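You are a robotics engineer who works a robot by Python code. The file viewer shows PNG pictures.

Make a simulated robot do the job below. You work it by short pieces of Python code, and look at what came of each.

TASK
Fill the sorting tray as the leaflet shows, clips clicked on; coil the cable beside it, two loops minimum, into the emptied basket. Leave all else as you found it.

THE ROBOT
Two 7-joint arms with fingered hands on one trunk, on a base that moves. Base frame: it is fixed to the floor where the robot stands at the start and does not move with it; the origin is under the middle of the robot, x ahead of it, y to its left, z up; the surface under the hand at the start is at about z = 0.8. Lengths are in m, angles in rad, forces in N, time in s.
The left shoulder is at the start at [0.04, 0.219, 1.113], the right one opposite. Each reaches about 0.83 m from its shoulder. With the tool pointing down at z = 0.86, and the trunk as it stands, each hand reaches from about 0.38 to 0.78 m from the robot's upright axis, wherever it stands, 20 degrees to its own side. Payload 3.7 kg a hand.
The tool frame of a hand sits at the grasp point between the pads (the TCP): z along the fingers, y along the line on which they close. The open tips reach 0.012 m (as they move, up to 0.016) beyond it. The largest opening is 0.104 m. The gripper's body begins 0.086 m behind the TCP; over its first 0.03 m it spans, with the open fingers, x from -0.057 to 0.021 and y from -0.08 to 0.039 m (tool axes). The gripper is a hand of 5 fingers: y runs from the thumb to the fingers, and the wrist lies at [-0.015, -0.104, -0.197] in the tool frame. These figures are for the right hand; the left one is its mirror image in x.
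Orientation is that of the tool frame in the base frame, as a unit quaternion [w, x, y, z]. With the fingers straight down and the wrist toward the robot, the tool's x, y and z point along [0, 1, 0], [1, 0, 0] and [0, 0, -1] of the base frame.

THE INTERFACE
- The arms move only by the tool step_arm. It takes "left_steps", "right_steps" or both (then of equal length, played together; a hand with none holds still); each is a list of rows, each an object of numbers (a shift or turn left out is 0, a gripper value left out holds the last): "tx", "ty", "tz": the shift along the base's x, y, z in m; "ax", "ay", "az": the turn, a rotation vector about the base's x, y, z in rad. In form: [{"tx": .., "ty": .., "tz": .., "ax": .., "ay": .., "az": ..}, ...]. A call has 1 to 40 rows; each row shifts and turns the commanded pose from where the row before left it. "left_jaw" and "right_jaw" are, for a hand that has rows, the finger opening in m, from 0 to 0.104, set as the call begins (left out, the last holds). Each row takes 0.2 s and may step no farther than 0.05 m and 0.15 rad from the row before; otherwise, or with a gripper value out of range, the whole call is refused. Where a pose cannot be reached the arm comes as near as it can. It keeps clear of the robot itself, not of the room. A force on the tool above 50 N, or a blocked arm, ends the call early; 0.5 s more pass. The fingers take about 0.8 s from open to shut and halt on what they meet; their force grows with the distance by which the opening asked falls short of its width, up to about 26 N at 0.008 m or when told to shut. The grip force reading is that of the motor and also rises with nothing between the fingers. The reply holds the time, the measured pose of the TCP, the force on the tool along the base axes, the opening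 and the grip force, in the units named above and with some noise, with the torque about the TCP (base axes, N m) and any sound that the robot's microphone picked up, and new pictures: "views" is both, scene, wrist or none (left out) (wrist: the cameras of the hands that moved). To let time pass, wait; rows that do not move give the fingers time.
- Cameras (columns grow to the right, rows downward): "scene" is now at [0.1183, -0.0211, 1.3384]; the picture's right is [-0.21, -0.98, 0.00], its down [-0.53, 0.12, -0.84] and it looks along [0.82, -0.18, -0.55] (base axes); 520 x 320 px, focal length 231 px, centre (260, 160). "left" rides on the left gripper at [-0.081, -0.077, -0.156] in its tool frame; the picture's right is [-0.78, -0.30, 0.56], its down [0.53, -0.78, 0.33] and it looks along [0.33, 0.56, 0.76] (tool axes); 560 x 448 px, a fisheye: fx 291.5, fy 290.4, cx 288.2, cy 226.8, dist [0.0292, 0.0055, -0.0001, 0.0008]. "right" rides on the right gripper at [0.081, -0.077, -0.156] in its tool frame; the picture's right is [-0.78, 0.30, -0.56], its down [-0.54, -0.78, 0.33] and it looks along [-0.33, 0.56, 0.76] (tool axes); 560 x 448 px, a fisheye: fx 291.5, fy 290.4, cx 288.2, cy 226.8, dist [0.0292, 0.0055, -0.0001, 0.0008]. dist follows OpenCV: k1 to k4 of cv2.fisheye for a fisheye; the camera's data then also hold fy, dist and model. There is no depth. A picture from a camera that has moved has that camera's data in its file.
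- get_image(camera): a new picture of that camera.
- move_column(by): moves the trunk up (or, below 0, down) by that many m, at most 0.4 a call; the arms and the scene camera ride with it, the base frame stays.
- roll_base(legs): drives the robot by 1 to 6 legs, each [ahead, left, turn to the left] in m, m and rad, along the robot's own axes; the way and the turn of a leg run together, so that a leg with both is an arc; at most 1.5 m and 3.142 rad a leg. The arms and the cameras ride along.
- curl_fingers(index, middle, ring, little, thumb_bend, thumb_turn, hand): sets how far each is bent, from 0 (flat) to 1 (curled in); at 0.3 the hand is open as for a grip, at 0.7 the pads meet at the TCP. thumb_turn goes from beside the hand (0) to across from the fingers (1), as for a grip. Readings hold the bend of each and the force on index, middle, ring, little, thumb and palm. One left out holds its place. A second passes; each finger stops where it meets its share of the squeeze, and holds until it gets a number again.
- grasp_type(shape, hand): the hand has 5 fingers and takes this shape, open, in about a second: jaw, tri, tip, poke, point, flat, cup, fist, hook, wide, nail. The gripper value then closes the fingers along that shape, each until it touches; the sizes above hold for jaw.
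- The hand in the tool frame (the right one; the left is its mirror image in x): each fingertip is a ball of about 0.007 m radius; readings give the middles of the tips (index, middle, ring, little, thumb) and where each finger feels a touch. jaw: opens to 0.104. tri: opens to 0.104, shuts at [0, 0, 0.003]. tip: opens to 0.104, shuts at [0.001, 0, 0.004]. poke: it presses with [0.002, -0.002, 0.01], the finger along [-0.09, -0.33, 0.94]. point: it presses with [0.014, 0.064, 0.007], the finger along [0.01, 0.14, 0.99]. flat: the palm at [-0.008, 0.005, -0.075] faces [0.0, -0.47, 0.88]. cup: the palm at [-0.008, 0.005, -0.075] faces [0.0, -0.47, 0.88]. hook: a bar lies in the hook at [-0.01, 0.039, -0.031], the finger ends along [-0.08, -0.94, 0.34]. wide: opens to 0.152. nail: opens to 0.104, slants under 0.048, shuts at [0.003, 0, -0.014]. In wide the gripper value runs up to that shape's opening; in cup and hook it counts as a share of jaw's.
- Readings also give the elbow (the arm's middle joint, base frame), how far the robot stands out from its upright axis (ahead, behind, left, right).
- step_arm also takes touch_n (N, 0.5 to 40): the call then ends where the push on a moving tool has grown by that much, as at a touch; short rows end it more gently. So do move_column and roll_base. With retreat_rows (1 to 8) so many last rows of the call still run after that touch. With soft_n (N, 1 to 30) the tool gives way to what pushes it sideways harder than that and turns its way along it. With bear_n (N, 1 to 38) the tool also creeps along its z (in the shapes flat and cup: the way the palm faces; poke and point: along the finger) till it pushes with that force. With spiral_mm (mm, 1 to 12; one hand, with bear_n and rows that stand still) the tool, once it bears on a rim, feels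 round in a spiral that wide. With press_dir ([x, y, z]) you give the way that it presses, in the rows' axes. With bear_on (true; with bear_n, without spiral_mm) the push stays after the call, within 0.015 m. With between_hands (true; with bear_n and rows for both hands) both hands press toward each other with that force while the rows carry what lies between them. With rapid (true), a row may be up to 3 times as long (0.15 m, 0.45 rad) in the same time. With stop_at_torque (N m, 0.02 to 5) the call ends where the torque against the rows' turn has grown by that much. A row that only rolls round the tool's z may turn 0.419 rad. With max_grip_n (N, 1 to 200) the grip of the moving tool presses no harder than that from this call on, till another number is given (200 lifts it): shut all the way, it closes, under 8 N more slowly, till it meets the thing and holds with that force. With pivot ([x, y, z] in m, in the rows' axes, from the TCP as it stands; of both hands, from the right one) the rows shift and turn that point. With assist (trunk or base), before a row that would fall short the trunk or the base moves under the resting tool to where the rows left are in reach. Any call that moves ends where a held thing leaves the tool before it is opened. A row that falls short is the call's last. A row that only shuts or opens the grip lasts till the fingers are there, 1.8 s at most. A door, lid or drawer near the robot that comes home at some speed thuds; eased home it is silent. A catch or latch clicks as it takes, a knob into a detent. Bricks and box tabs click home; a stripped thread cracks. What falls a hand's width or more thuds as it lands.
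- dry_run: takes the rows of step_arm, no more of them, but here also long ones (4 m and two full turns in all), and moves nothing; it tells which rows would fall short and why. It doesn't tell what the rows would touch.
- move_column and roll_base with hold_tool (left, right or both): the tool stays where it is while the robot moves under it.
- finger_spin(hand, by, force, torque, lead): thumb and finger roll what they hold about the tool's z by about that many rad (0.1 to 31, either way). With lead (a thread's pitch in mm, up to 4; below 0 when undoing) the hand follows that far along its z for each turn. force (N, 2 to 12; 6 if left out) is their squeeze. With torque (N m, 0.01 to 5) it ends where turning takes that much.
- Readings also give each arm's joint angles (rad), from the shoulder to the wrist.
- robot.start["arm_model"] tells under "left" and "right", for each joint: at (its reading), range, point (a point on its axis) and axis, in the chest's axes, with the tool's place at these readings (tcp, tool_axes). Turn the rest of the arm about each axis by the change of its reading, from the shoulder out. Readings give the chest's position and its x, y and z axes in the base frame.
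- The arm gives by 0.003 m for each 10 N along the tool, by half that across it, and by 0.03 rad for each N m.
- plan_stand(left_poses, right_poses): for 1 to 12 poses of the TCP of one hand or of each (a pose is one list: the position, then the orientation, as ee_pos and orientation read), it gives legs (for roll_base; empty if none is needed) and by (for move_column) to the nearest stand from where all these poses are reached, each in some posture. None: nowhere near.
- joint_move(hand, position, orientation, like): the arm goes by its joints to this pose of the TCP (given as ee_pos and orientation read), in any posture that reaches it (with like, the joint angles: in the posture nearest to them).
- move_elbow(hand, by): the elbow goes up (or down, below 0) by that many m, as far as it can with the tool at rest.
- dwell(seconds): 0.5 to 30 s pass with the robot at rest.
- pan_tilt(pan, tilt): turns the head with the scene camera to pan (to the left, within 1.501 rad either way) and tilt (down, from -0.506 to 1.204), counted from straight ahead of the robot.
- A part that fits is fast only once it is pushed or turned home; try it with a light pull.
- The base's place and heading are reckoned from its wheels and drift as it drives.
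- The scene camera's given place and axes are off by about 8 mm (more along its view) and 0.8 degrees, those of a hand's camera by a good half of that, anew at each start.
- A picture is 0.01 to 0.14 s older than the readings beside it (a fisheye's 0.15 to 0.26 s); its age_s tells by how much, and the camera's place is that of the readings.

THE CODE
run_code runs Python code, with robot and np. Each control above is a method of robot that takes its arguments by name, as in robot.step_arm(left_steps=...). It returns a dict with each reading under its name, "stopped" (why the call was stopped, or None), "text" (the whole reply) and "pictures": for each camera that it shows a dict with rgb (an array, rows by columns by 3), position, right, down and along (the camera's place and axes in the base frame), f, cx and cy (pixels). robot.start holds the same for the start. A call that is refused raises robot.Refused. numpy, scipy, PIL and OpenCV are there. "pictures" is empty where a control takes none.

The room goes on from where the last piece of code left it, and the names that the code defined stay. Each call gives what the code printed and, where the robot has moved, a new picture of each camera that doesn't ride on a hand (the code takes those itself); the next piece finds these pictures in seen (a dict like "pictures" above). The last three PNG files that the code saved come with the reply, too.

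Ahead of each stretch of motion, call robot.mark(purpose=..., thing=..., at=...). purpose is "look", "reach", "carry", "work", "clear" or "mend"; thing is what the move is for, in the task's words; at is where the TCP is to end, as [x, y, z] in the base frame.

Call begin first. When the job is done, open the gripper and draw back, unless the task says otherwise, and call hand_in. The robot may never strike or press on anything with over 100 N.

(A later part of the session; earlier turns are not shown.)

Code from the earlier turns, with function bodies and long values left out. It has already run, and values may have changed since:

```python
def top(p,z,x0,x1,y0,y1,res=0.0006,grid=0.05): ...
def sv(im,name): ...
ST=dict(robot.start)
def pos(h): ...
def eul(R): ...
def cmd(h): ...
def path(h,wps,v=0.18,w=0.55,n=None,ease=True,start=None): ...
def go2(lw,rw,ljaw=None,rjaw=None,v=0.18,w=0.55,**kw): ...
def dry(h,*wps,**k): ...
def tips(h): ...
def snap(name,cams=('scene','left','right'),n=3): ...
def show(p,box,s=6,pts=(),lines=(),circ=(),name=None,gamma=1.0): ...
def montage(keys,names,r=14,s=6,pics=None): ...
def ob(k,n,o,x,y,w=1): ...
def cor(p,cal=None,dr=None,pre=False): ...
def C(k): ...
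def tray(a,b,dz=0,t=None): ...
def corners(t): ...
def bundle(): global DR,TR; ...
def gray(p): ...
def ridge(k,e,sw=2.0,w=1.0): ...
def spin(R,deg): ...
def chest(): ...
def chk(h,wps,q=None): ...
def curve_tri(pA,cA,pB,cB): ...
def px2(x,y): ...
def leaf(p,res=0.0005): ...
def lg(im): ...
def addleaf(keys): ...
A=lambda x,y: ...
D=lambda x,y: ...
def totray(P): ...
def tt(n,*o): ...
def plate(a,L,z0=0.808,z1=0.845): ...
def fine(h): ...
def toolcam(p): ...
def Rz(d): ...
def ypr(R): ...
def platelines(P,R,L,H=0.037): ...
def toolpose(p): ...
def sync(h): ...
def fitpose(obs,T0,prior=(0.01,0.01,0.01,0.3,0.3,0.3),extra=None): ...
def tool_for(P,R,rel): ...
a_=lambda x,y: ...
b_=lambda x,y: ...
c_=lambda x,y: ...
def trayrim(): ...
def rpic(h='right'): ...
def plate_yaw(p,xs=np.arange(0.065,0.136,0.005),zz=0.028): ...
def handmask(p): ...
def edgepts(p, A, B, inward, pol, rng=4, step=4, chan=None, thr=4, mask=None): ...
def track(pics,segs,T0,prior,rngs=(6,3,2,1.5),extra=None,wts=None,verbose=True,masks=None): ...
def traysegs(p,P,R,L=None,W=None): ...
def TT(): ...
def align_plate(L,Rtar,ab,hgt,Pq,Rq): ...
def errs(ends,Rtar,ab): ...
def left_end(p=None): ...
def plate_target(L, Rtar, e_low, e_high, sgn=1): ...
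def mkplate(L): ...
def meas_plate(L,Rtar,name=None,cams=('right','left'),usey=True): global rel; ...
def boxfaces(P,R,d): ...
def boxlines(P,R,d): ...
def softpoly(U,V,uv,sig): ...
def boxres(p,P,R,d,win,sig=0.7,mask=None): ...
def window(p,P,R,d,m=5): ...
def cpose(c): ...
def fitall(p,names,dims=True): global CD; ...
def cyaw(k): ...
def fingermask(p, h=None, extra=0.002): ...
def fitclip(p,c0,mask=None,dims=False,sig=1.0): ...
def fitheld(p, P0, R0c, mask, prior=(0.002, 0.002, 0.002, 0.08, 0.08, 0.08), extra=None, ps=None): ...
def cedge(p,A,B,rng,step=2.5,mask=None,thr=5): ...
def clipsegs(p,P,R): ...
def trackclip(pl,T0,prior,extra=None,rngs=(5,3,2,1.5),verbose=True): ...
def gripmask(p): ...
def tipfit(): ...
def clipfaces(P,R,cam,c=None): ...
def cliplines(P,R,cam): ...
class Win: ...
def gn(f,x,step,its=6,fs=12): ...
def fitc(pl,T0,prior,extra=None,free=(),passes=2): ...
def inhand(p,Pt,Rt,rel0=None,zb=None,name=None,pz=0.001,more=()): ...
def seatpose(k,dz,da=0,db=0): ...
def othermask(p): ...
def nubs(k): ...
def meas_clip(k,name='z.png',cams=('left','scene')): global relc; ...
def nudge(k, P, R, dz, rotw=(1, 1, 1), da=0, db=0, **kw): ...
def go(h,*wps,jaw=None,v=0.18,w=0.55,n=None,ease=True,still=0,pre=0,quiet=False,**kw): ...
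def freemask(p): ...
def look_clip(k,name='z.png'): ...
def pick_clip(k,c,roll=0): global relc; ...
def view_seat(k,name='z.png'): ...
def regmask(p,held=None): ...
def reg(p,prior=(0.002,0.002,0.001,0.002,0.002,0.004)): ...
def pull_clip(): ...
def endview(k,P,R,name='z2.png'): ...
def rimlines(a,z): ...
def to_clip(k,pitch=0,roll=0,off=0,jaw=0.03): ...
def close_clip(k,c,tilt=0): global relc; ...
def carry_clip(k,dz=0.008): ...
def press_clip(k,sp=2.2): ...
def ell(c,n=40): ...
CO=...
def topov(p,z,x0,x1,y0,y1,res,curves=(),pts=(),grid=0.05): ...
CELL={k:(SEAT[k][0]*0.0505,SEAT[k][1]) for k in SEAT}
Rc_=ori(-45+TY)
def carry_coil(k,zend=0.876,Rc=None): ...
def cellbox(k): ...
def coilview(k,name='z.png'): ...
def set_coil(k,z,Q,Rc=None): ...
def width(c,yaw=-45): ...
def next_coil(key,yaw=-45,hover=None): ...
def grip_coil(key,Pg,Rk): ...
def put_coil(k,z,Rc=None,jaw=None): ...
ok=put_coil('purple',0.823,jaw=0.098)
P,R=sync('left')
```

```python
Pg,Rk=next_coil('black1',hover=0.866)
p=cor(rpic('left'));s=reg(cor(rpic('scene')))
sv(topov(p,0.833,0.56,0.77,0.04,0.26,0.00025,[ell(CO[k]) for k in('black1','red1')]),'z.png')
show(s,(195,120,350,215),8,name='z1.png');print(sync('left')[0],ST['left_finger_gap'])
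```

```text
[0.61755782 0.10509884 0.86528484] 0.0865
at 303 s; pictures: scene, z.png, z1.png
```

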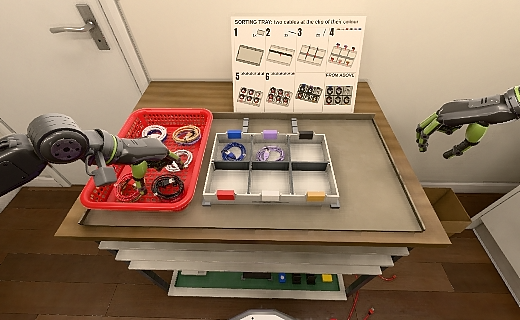

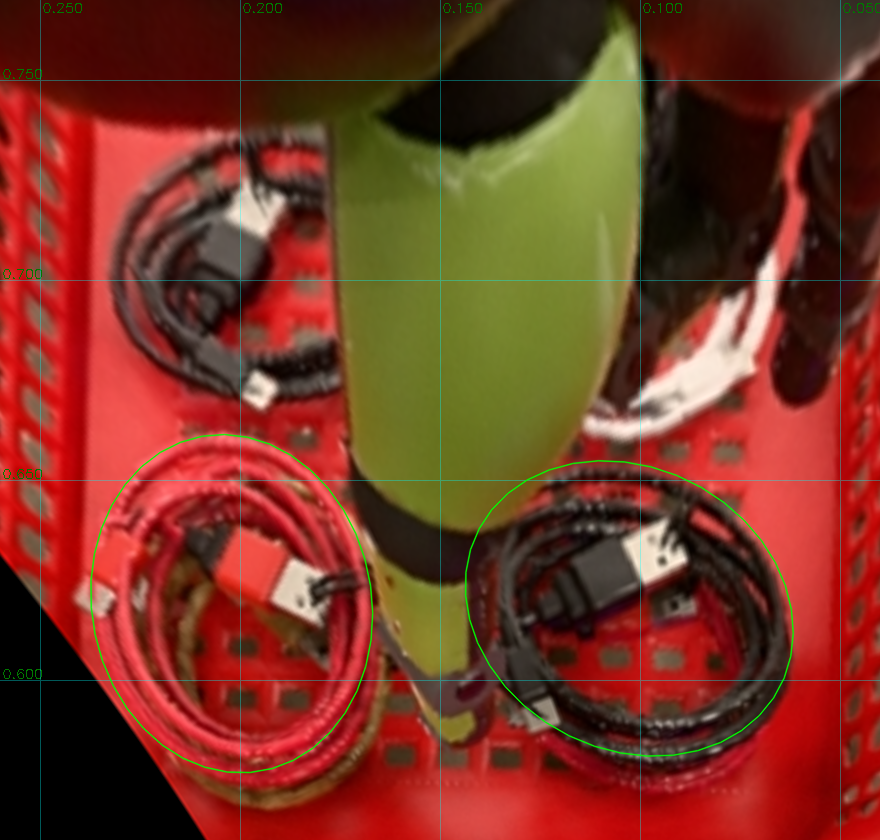

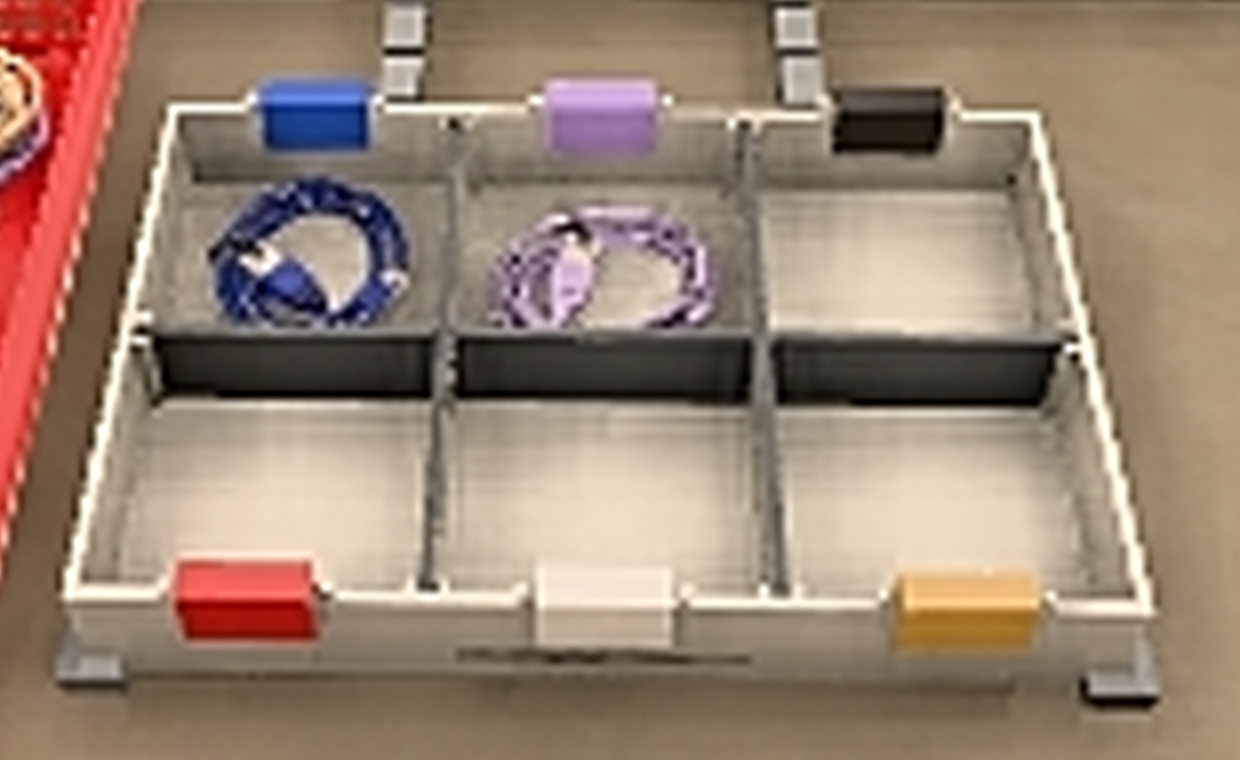

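```python
CO['black1'][0]=0.6162;CO['black1'][1]=0.1022;c=CO['black1']
Pg=np.array([c[0],c[1],c[2]+0.004])+Rk@np.array([0.0005,0.0012,0])
def carry_coil(k,zend=0.876,Rc=None):
    Rc=Rc_ if Rc is None else Rc
    T=np.array(ST['left_fingertips']);mid=(T[0]+T[4])/2
    P,R=sync('left');Q=tray(*CELL[k])-Rc@np.array([mid[0],mid[1],0]);Q[2]=zend;d=Q-P;d[2]=0;L=np.linalg.norm(d);d/=L
    robot.mark(purpose='carry',thing=k+' cable coil',at=[float(Q[0]),float(Q[1]),0.823])
    go('left',(np.r_[(P+d*0.003)[:2],0.878],R),(np.r_[(P+d*0.04)[:2],0.902],R),(np.r_[(Q-d*0.03)[:2],0.899],Rc),(Q-d*0.001,Rc),v=0.17,still=1)
    return Q
if grip_coil('black1',Pg,Rk):
    Q=carry_coil('black');coilview('black','z1.png')
    if min(ST['left_finger forces'][0],ST['left_finger forces'][4])>2:
        print(put_coil('black',0.8235));coilview('black')
```

```text
l [0.6213 0.1002 0.8378] [-45.1   0.4  -0.5] F [0.0, -0.2, 0.2] M [0.0, 0.02, 0.01] gap 0.0682 gf 5.7 ff [5.4, 0.1, 0.0, 0.0, 5.6, 0.1]  | left joints allow a turn about the tool's z of: [3.142, -2.618]
expected width 0.0718 [0.0002, 0.0398, 0.0034] [-0.0003, -0.0428, 0.003] [[-0.0015, 0.0351, 0.0035], None, None, None, [-0.0002, -0.0375, 0.0026]]
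l [ 0.7317 -0.2677  0.8743] [-46.3   0.4   0.3] F [0.2, -0.4, -0.2] M [0.01, -0.01, 0.0] gap 0.0679 gf 5.7 ff [5.2, 0.0, 0.0, 0.0, 5.5, 0.0]  | left joints allow a turn about the tool's z of: [1.047, -1.396]
l [ 0.7339 -0.2676  0.8259] [-46.7   0.3   0.1] F [0.2, -0.1, 0.3] M [0.01, -0.02, -0.02] gap 0.0674 gf 6.2 ff [5.6, 0.0, 0.1, 0.1, 5.7, 0.0]  | left joints allow a turn about the tool's z of: [0.873, -1.396]
l [ 0.7336 -0.2664  0.8241] [-46.6   0.3   0.1] F [0.5, 0.1, 0.1] M [0.02, 0.01, -0.01] gap 0.0846 gf 0.1 ff [0.1, 0.0, 0.0, 0.0, 0.0, 0.0]  | left joints allow a turn about the tool's z of: [0.873, -1.396]
tips opened by 0.0176 [[0.0001, 0.05, 0.0038], [-0.0005, -0.0498, 0.0031]]
True
at 313 s; pictures: scene, z0.png, z1.png, z.png
```

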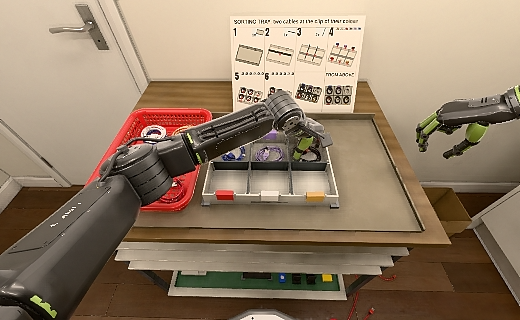

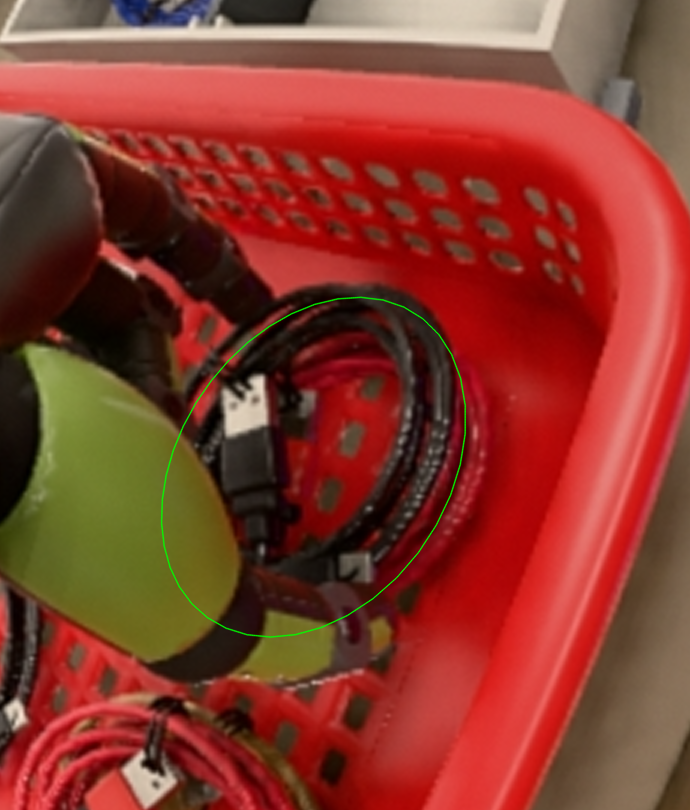

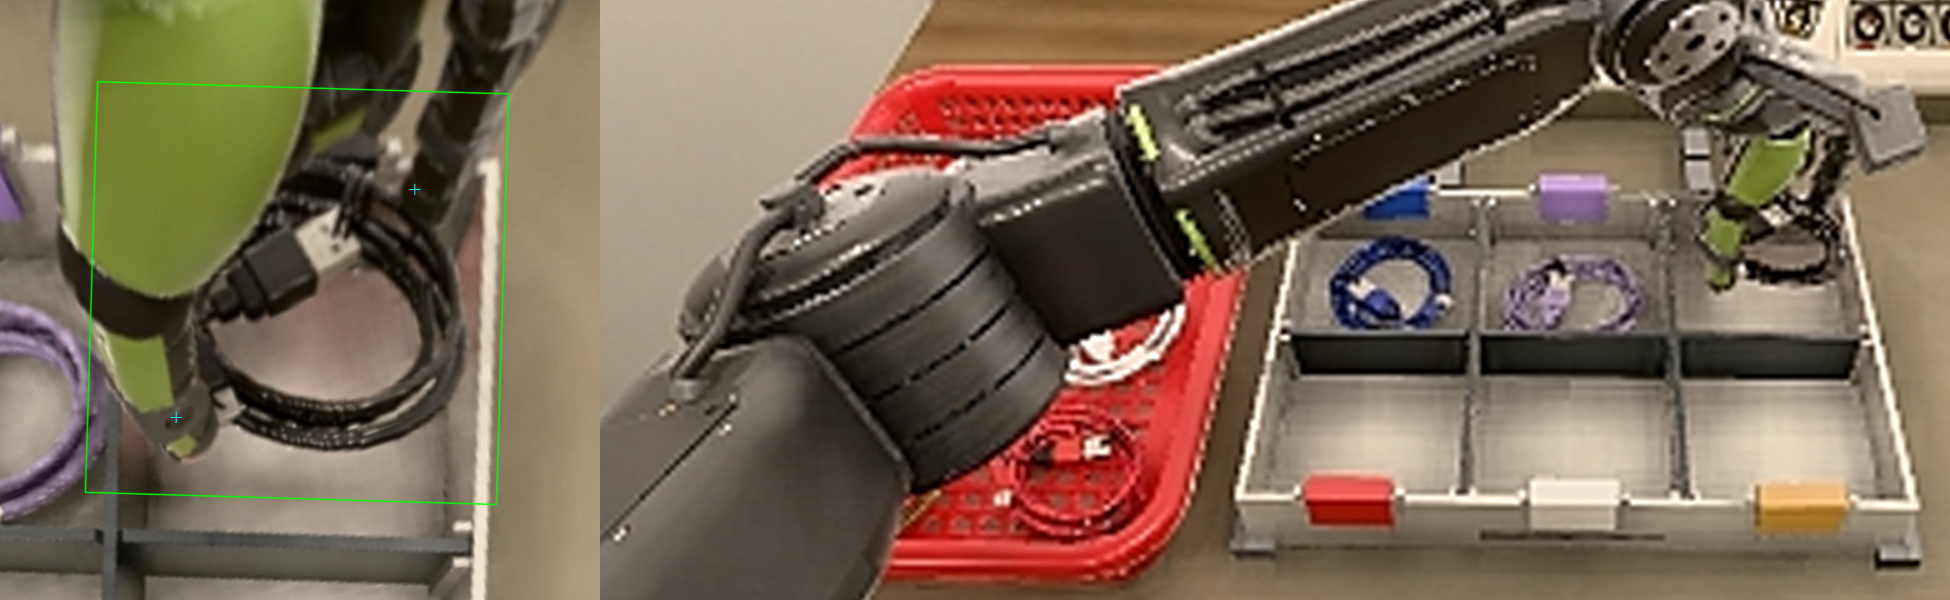

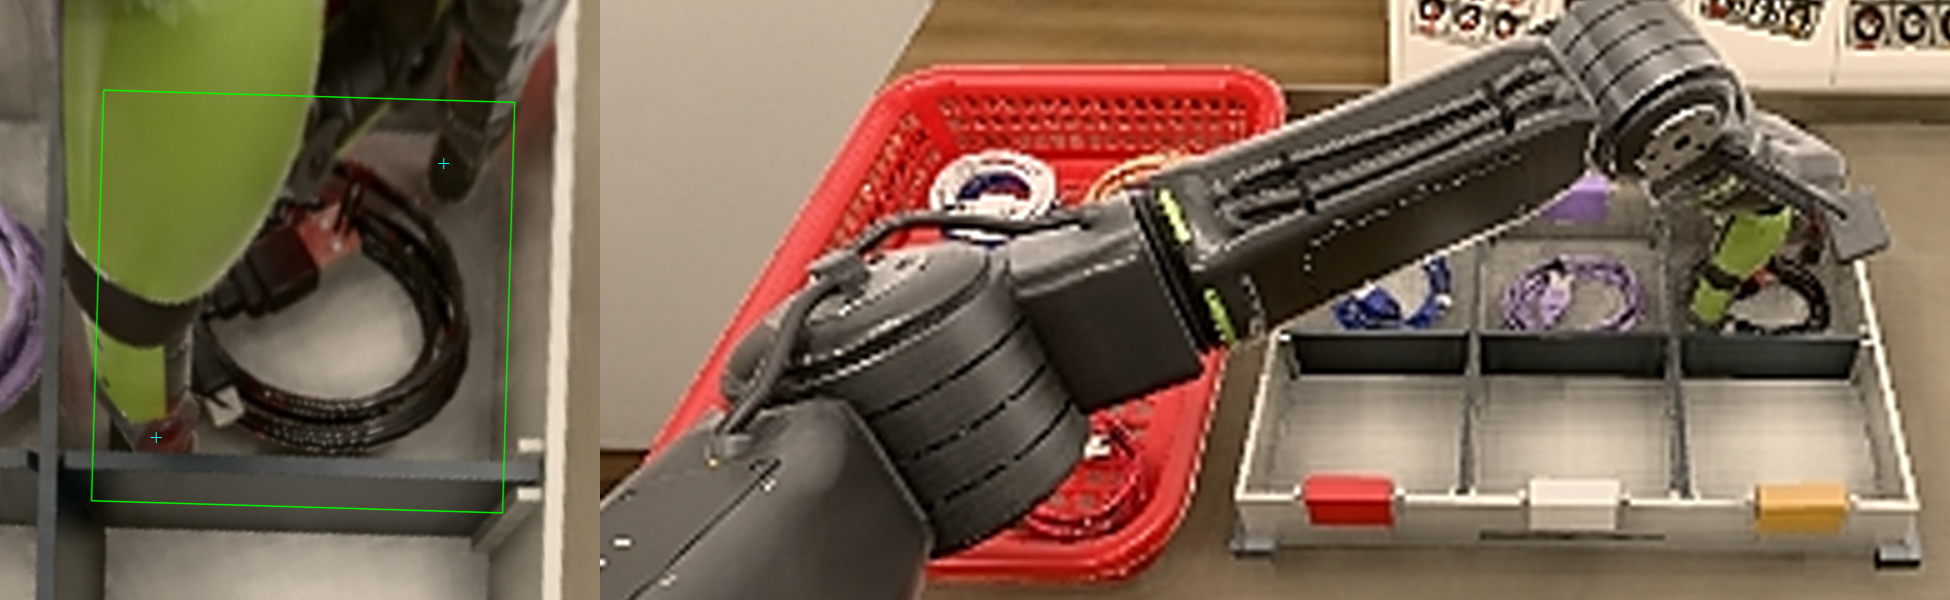

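```python
def cycle(key,z,yaw=-45):
    k=key[:-1];Pg,Rk=next_coil(key,yaw)
    Pg=Pg+np.array([-0.001,0,0.0005])
    if grip_coil(key,Pg,Rk):
        Q=carry_coil(k);coilview(k,'z1.png')
        if min(ST['left_finger forces'][0],ST['left_finger forces'][4])>2:
            ok=put_coil(k,z);coilview(k);print('released',ok);return ok
cycle('yellow1',0.8232,-33)
```

```text
l [0.8179 0.0941 0.8371] [-32.5   0.3  -0. ] F [0.6, 0.4, 0.2] M [-0.01, -0.02, -0.01] gap 0.0687 gf 5.8 ff [5.7, 0.0, 0.0, 0.1, 5.7, 0.0]  | left joints allow a turn about the tool's z of: [0.873, -2.269]
expected width 0.079 [0.0001, 0.0398, 0.0037] [-0.0001, -0.0451, 0.0033] [[-0.0026, 0.0347, 0.0038], None, None, None, [0.0017, -0.0388, 0.0031]]
l [ 0.6307 -0.2657  0.8756] [-46.7   0.2  -0.2] F [0.3, -0.2, -1.3] M [0.02, 0.02, 0.02] gap 0.0708 gf 6.4 ff [5.4, 0.0, 0.0, 0.0, 5.4, 0.0]  | left joints allow a turn about the tool's z of: [1.92, -1.745]
l [ 0.6345 -0.2659  0.8252] [-46.7   0.4   0.2] F [0.3, -0.5, 2.8] M [0.05, 0.05, -0.01] gap 0.0707 gf 6.1 ff [5.1, 0.1, 0.0, 0.0, 5.7, 0.0]  | left joints allow a turn about the tool's z of: [1.745, -1.745]
l [ 0.6329 -0.2663  0.8223] [-46.7   0.3   0.1] F [-0.9, -0.5, 0.8] M [-0.01, -0.01, 0.03] gap 0.0918 gf 0.0 ff [0.1, 0.1, 0.0, 0.0, 0.1, 0.0]  | left joints allow a turn about the tool's z of: [1.745, -1.745]
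tips opened by 0.0204 [[0.0, 0.0513, 0.0041], [-0.0011, -0.054, 0.0028]]
released True
at 328 s; pictures: scene, z0.png, z1.png, z.png
```

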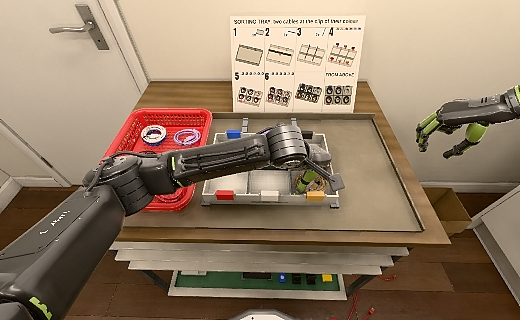

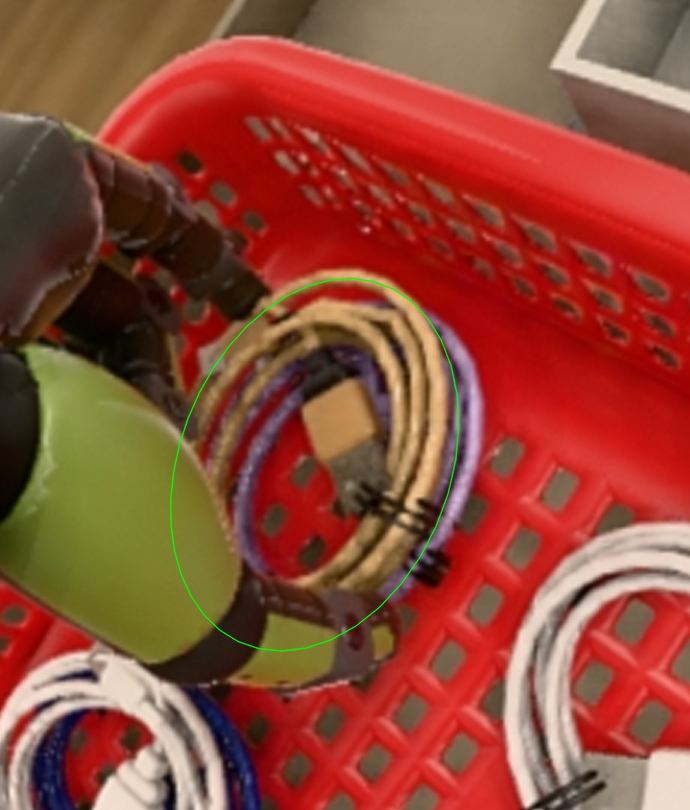

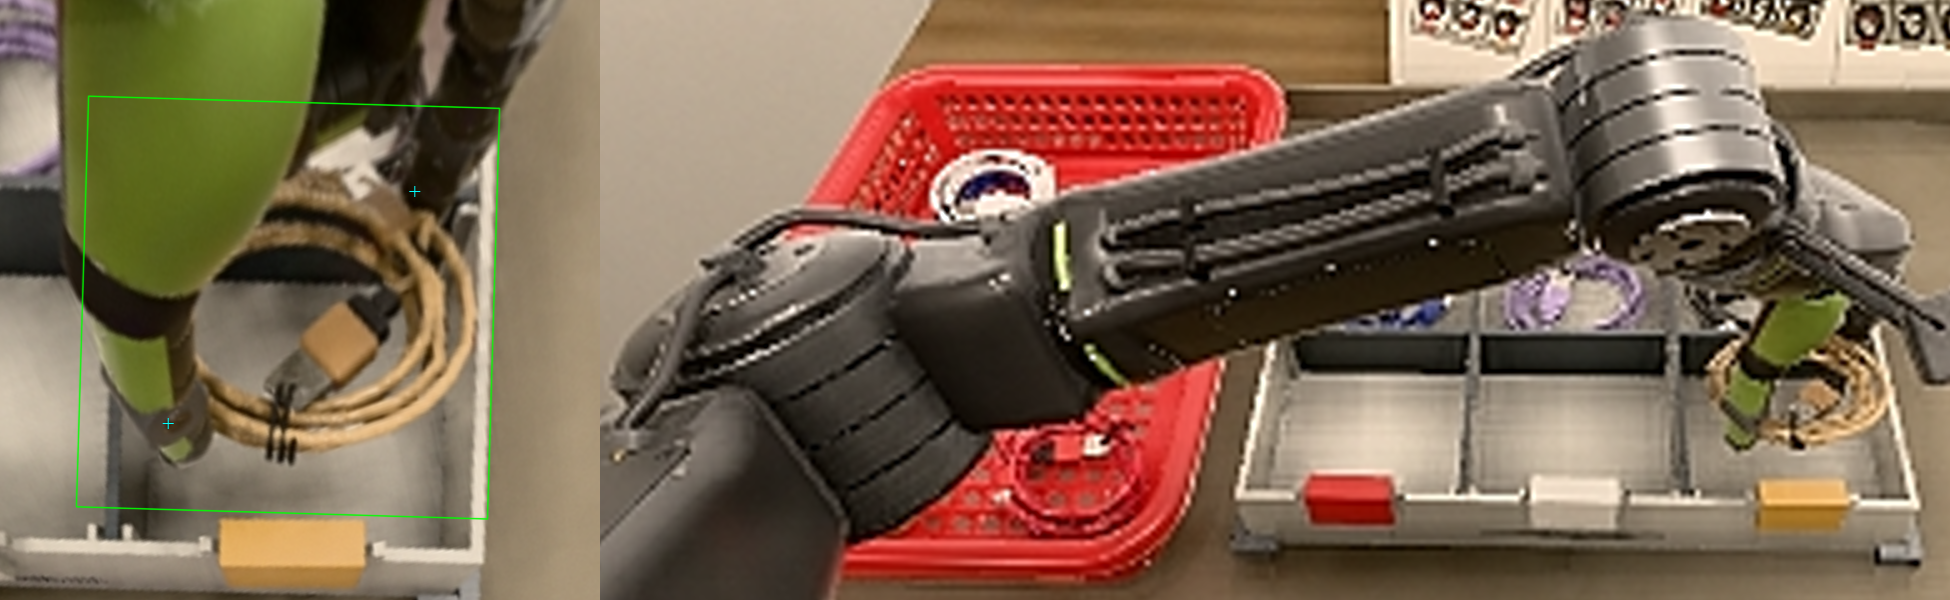

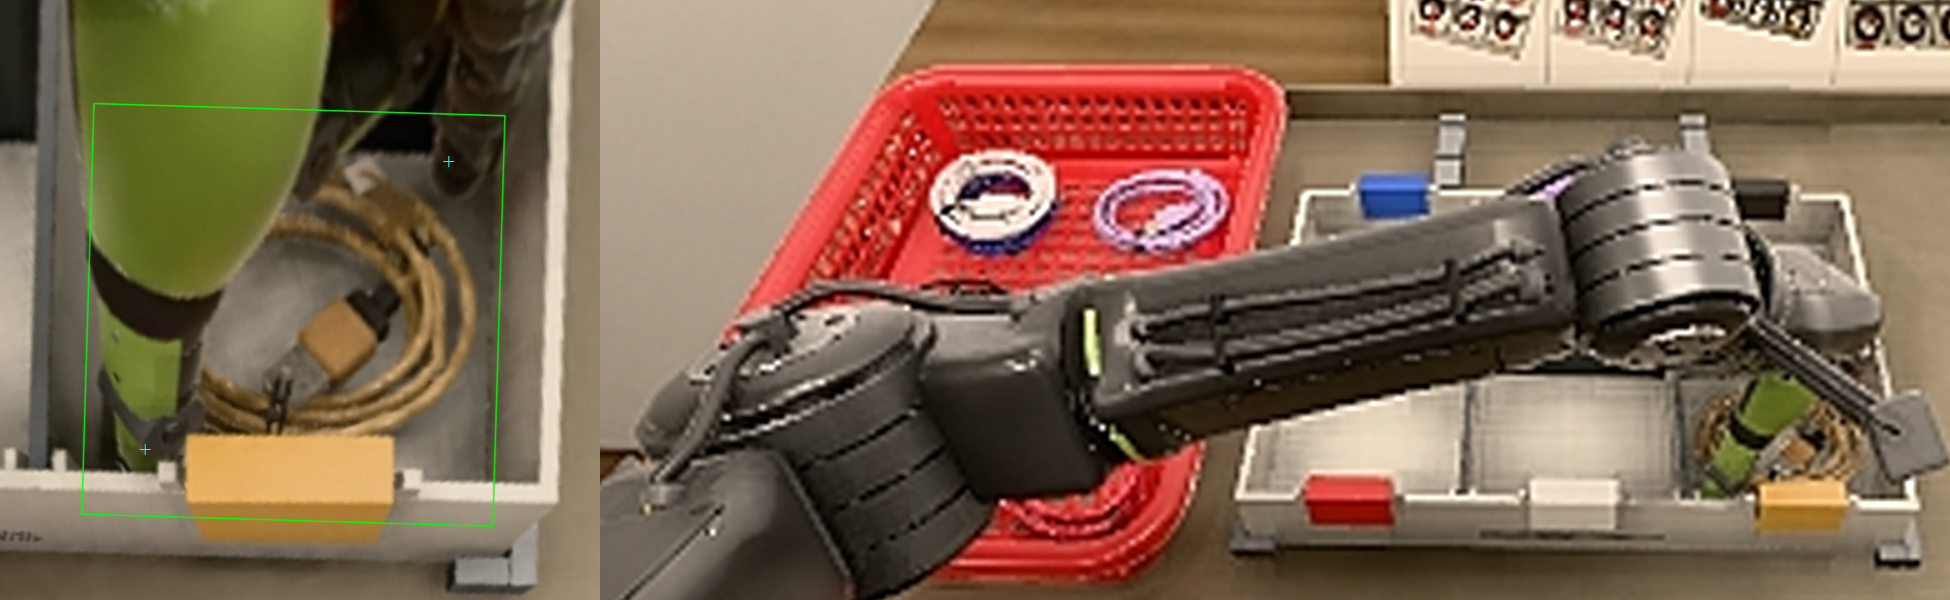

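```python
cycle('white1',0.8238,-45)
```

```text
l [0.8162 0.1984 0.8359] [-44.7   0.3  -0.1] F [-0.3, 0.4, 0.4] M [0.03, 0.01, -0.02] gap 0.065 gf 5.7 ff [5.8, 0.0, 0.0, 0.0, 5.8, 0.1]  | left joints allow a turn about the tool's z of: [0.349, -2.443]
expected width 0.07 [0.0001, 0.0396, 0.0037] [-0.0004, -0.0414, 0.0035] [[0.0013, 0.0359, 0.0044], None, None, None, [-0.0013, -0.0363, 0.0032]]
l [ 0.6354 -0.1574  0.876 ] [-46.8  -0.1   0.1] F [0.6, -0.1, 0.1] M [-0.01, -0.04, 0.01] gap 0.0646 gf 5.5 ff [5.6, 0.0, 0.0, 0.0, 5.7, 0.0]  | left joints allow a turn about the tool's z of: [3.142, -2.618]
l [ 0.6344 -0.1611  0.8245] [-46.8  -0.1   0.1] F [-0.6, 0.1, 0.2] M [0.0, -0.01, 0.03] gap 0.0645 gf 5.9 ff [5.8, 0.0, 0.1, 0.0, 5.8, 0.0]  | left joints allow a turn about the tool's z of: [3.142, -2.443]
l [ 0.6342 -0.1611  0.8242] [-46.8  -0.1   0. ] F [0.3, 0.0, -0.1] M [-0.01, 0.03, -0.03] gap 0.0818 gf 0.1 ff [0.0, 0.0, 0.1, 0.0, 0.0, 0.0]  | left joints allow a turn about the tool's z of: [3.142, -2.443]
tips opened by 0.0175 [[0.0004, 0.0488, 0.0038], [0.0001, -0.0497, 0.0036]]
released True
at 344 s; pictures: scene, z0.png, z1.png, z.png
```

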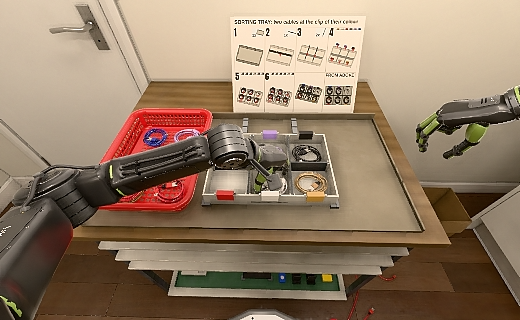

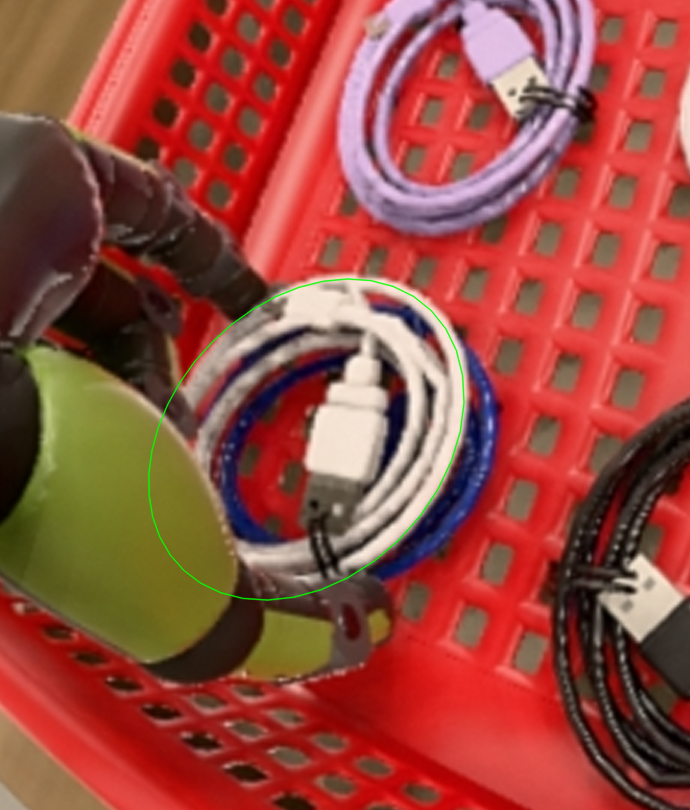

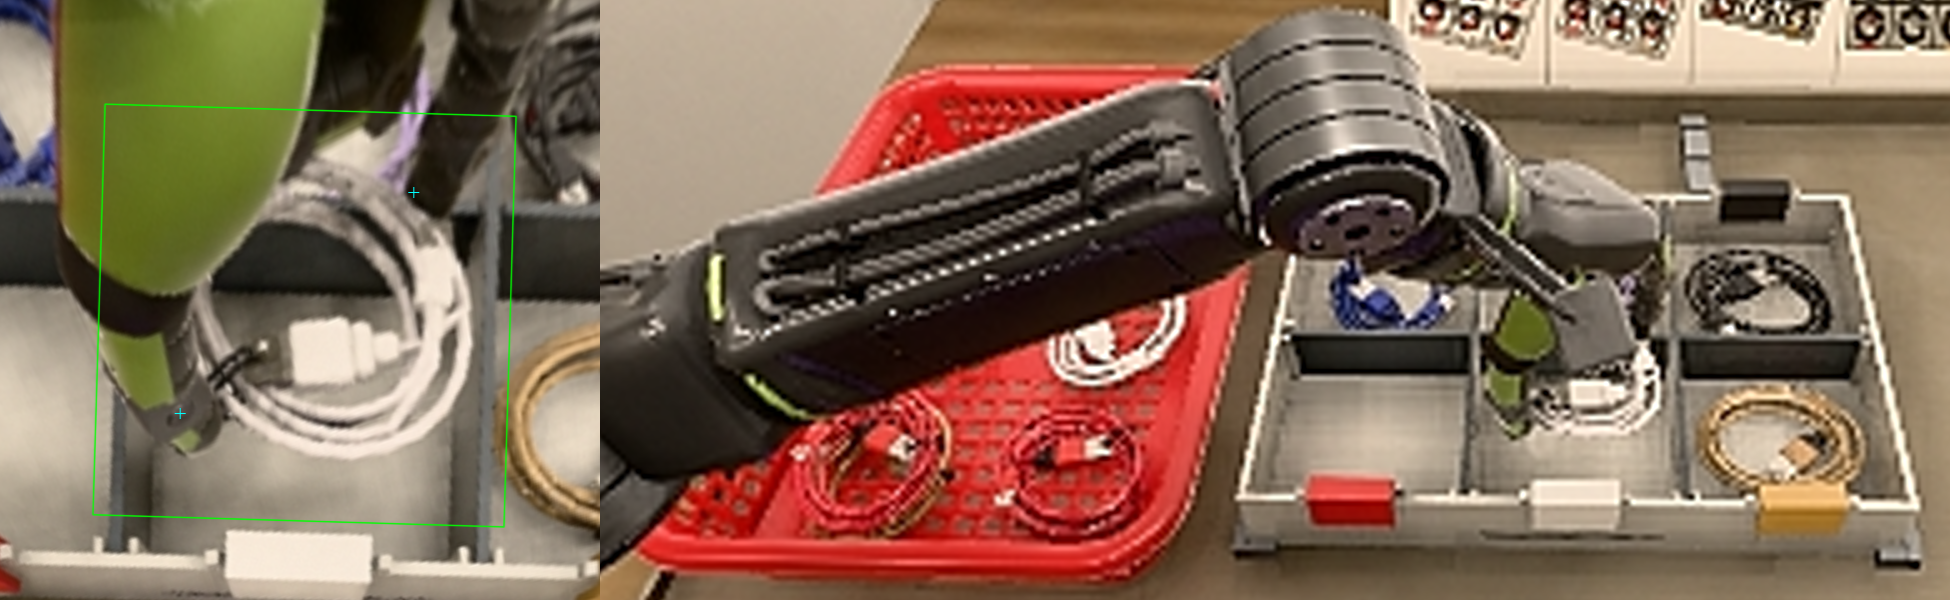

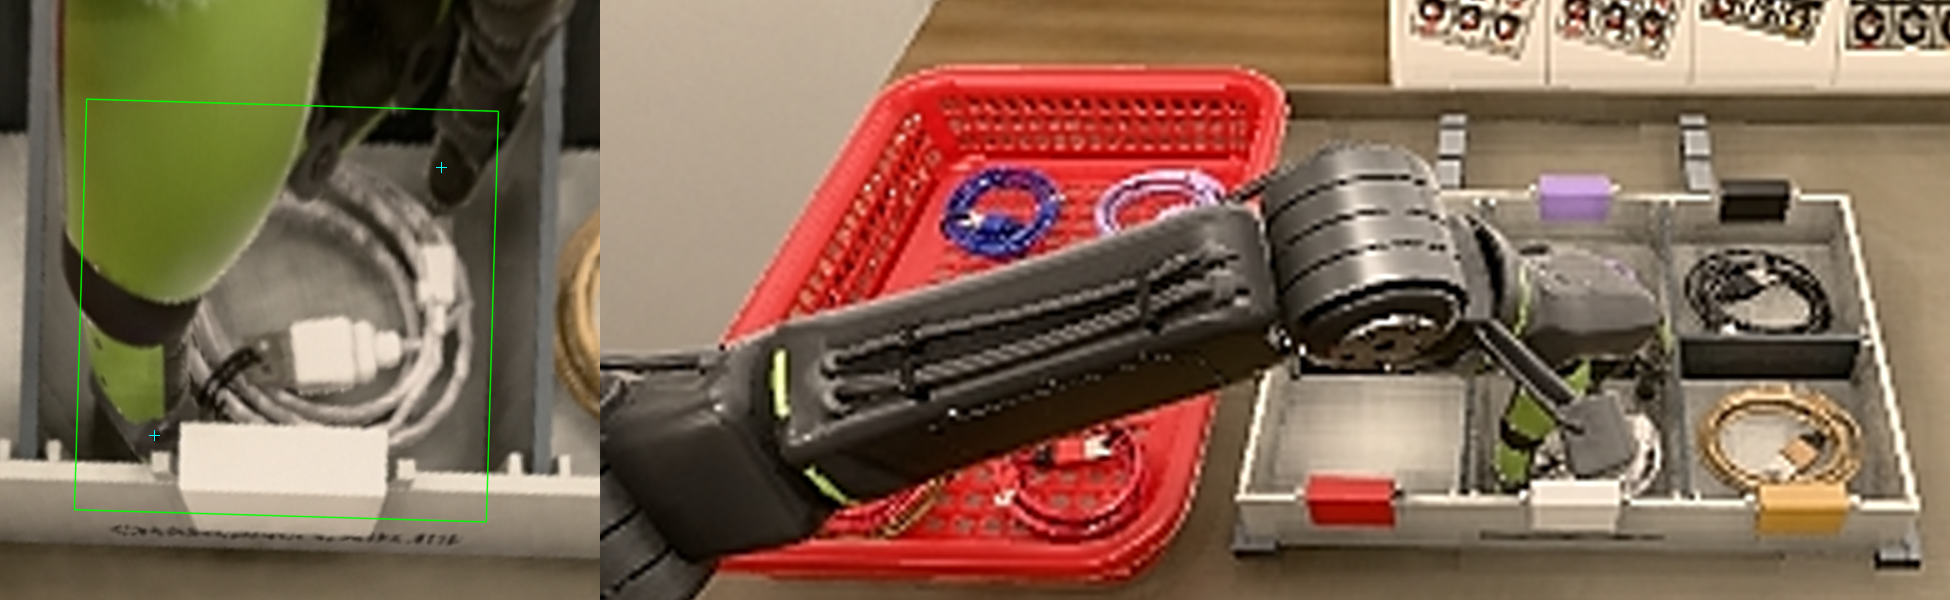

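```python
key='red1';k='red';Pg,Rk=next_coil(key,-50);Pg=Pg+np.array([-0.001,0,0.0005])
if grip_coil(key,Pg,Rk):
    snap('g0',cams=('left','scene'))
    Q=carry_coil(k);snap('g1',cams=('left','scene'))
    if min(ST['left_finger forces'][0],ST['left_finger forces'][4])>2:
        ok=put_coil(k,0.8238);coilview(k);print('released',ok);snap('g2',cams=('left','scene'))
sv(np.hstack([top(reg(C(q)) if q[2]=='s' else C(q),0.821,0.56,0.88,0.04,0.26,res=0.00035) for q in('g0l','g0s','g2s')]),'z1.png')
```

```text
l [0.6184 0.2041 0.8411] [-50.    0.3   0. ] F [-0.5, 0.6, -0.4] M [0.03, -0.01, -0.04] gap 0.0636 gf 6.3 ff [5.8, 0.1, 0.1, 0.0, 5.7, 0.0]  | left joints allow a turn about the tool's z of: [2.793, -2.967]
expected width 0.074 [0.0006, 0.0375, 0.0039] [-0.0001, -0.0416, 0.0031] [[0.001, 0.0327, 0.0043], None, None, None, [-0.0011, -0.0351, 0.0025]]
l [ 0.6396 -0.0557  0.8749] [-46.6   0.3  -0.1] F [-0.5, 0.1, 0.0] M [-0.01, -0.02, -0.03] gap 0.0636 gf 5.9 ff [5.7, 0.0, 0.1, 0.0, 5.6, 0.0]  | left joints allow a turn about the tool's z of: [3.316, -2.443]
l [ 0.6383 -0.0541  0.8274] [-46.7   0.4   0.1] F [0.0, -0.2, 1.4] M [0.02, 0.0, 0.03] gap 0.0636 gf 5.8 ff [5.9, 0.0, 0.1, 0.1, 5.9, 0.0]  STOP:stopped in row 11 (left hand): the force on the tool changed by as much as was asked; the commanded pose now lies on the row's line, as far along as the tool got | left joints allow a turn about the tool's z of: [3.316, -2.443] | stopped in row 11 (left hand): the force on the tool changed by as much as was asked; the commanded pose now lies on the row's line, as far along as the tool got
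l [ 0.6382 -0.0541  0.8271] [-46.7   0.3  -0.1] F [0.0, -0.2, 0.4] M [-0.06, 0.0, 0.0] gap 0.0815 gf 0.1 ff [0.0, 0.0, 0.0, 0.0, 0.0, 0.0]  | left joints allow a turn about the tool's z of: [3.316, -2.443]
tips opened by 0.0175 [[-0.0005, 0.048, 0.0045], [-0.0005, -0.0486, 0.0027]]
released True
at 359 s; pictures: scene, z0.png, z.png, z1.png
```

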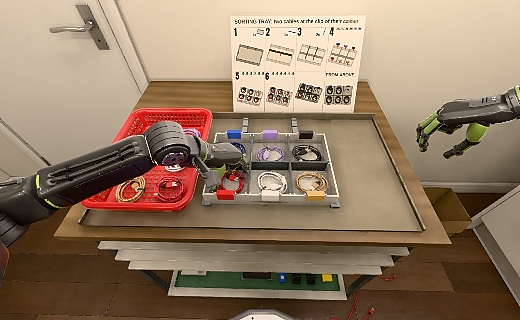

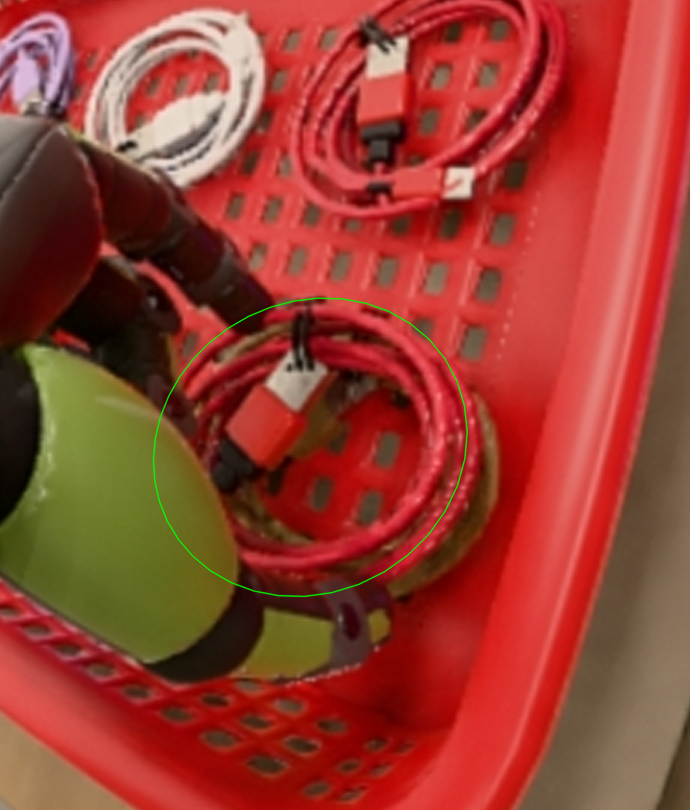

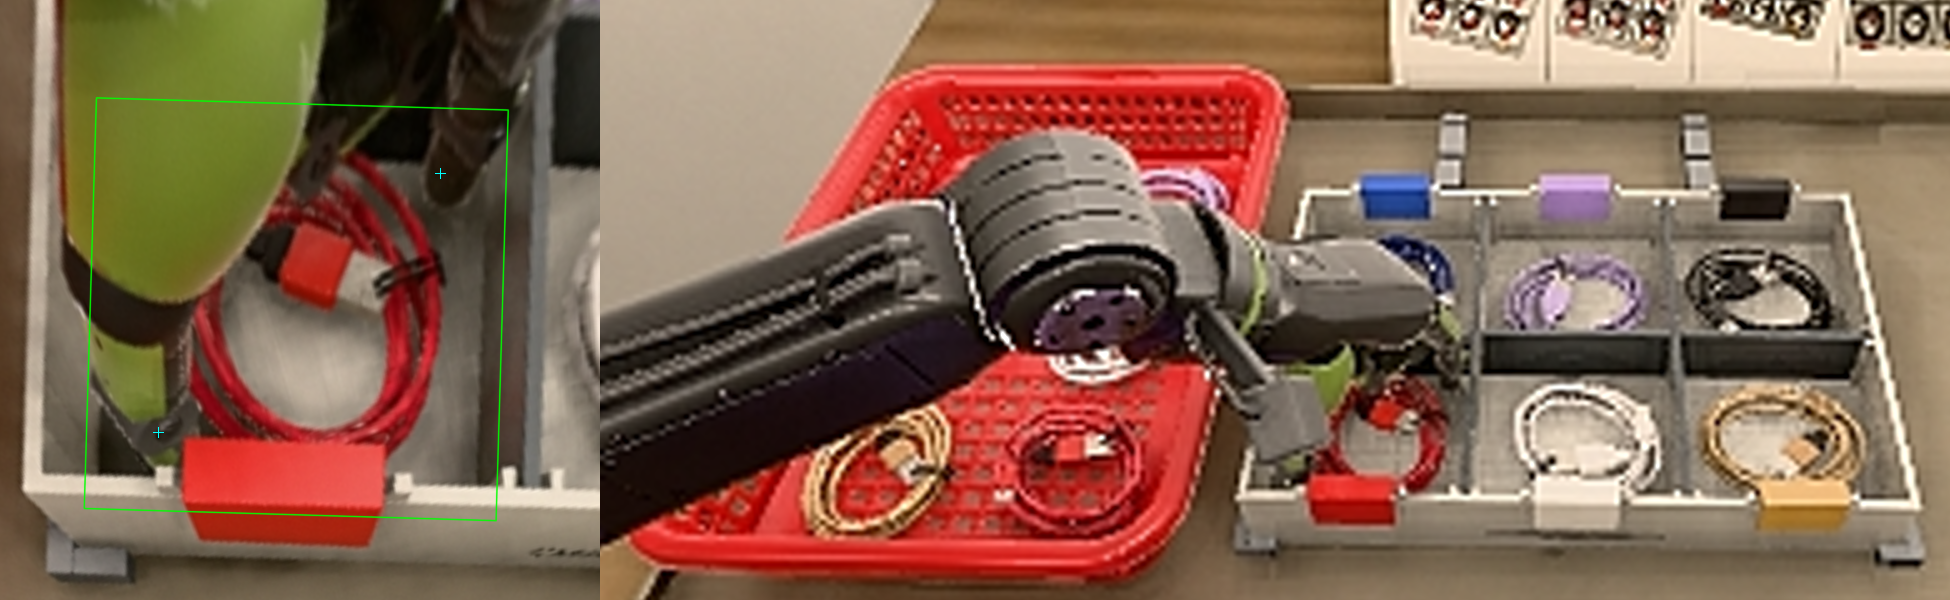

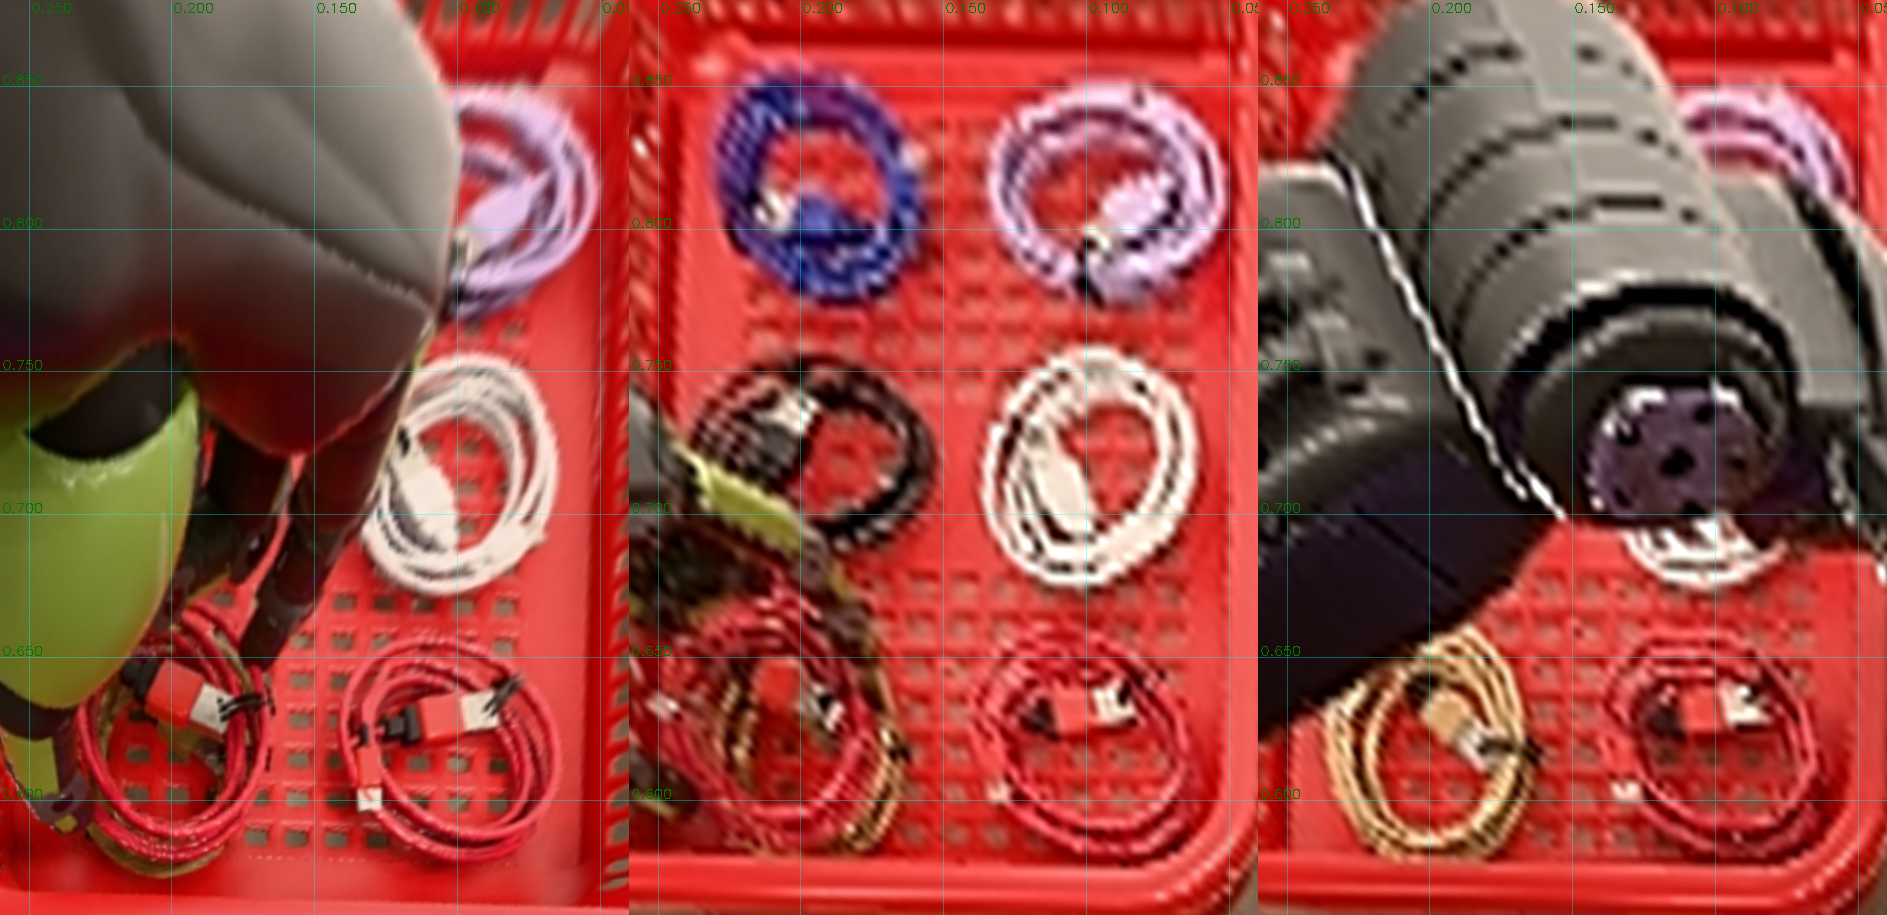

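```python
CO.update(blue2=[0.8142,0.194,0.8218,0.0425,0.035,25],purple2=[0.811,0.0927,0.8218,0.0425,0.036,-62],black2=[0.719,0.1965,0.8218,0.043,0.035,-75],
          white2=[0.7152,0.0992,0.8218,0.0425,0.035,-15],red2=[0.6192,0.1022,0.8218,0.0425,0.0355,40],yellow2=[0.6188,0.201,0.8218,0.042,0.035,-5])
def grip_coil(key,Pg,Rk):
    P,R=sync('left')
    if key[-1]=='2':
        go('left',(Pg+np.array([0,0,0.008]),Rk),v=0.07,quiet=True);sync('left')
        go('left',(Pg,Rk),v=0.025,touch_n=2.5,quiet=True)
    else: go('left',(Pg,Rk),v=0.06,quiet=True)
    go('left',jaw=0.0,max_grip_n=6,still=3)
    print('expected width',round(width(CO[key],eul(Rk)[0]),4),ST['left_fingertips'][0],ST['left_fingertips'][4],ST.get('left_touch'))
    p=cor(rpic('left'));show(p,(200,130,430,400),3,lines=[ell(CO[key])],name='z0.png')
    return 0.056<ST['left_finger_gap']<0.092 and min(ST['left_finger forces'][0],ST['left_finger forces'][4])>2
cycle('blue2',0.8345,-50)
```

```text
l [0.8141 0.1941 0.8266] [-49.8   0.1  -0.5] F [-0.5, 0.4, -0.4] M [0.0, -0.05, 0.01] gap 0.0641 gf 6.0 ff [5.4, 0.0, 0.0, 0.0, 5.4, 0.1]  | left joints allow a turn about the tool's z of: [0.175, -2.618]
expected width 0.0711 [-0.0003, 0.0389, 0.0041] [0.0005, -0.0398, 0.003] [[0.0002, 0.0358, 0.0044], None, None, None, [0.0007, -0.0336, 0.0028]]
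l [ 0.7414 -0.0575  0.8735] [-46.8   0.5   0.3] F [0.4, 0.3, -0.5] M [0.01, 0.0, -0.01] gap 0.064 gf 5.7 ff [5.4, 0.0, 0.1, 0.0, 5.3, 0.1]  | left joints allow a turn about the tool's z of: [1.571, -2.967]
l [ 0.7391 -0.0556  0.8409] [-46.7   0.2  -0.2] F [-0.4, -0.2, 1.2] M [0.03, 0.0, 0.03] gap 0.064 gf 6.7 ff [5.6, 0.0, 0.1, 0.0, 5.6, 0.1]  STOP:stopped in row 8 (left hand): the force on the tool changed by as much as was asked; the commanded pose now lies on the row's line, as far along as the tool got | left joints allow a turn about the tool's z of: [1.571, -2.793] | stopped in row 8 (left hand): the force on the tool changed by as much as was asked; the commanded pose now lies on the row's line, as far along as the tool got
released False
at 372 s; pictures: scene, z0.png, z1.png, z.png
```

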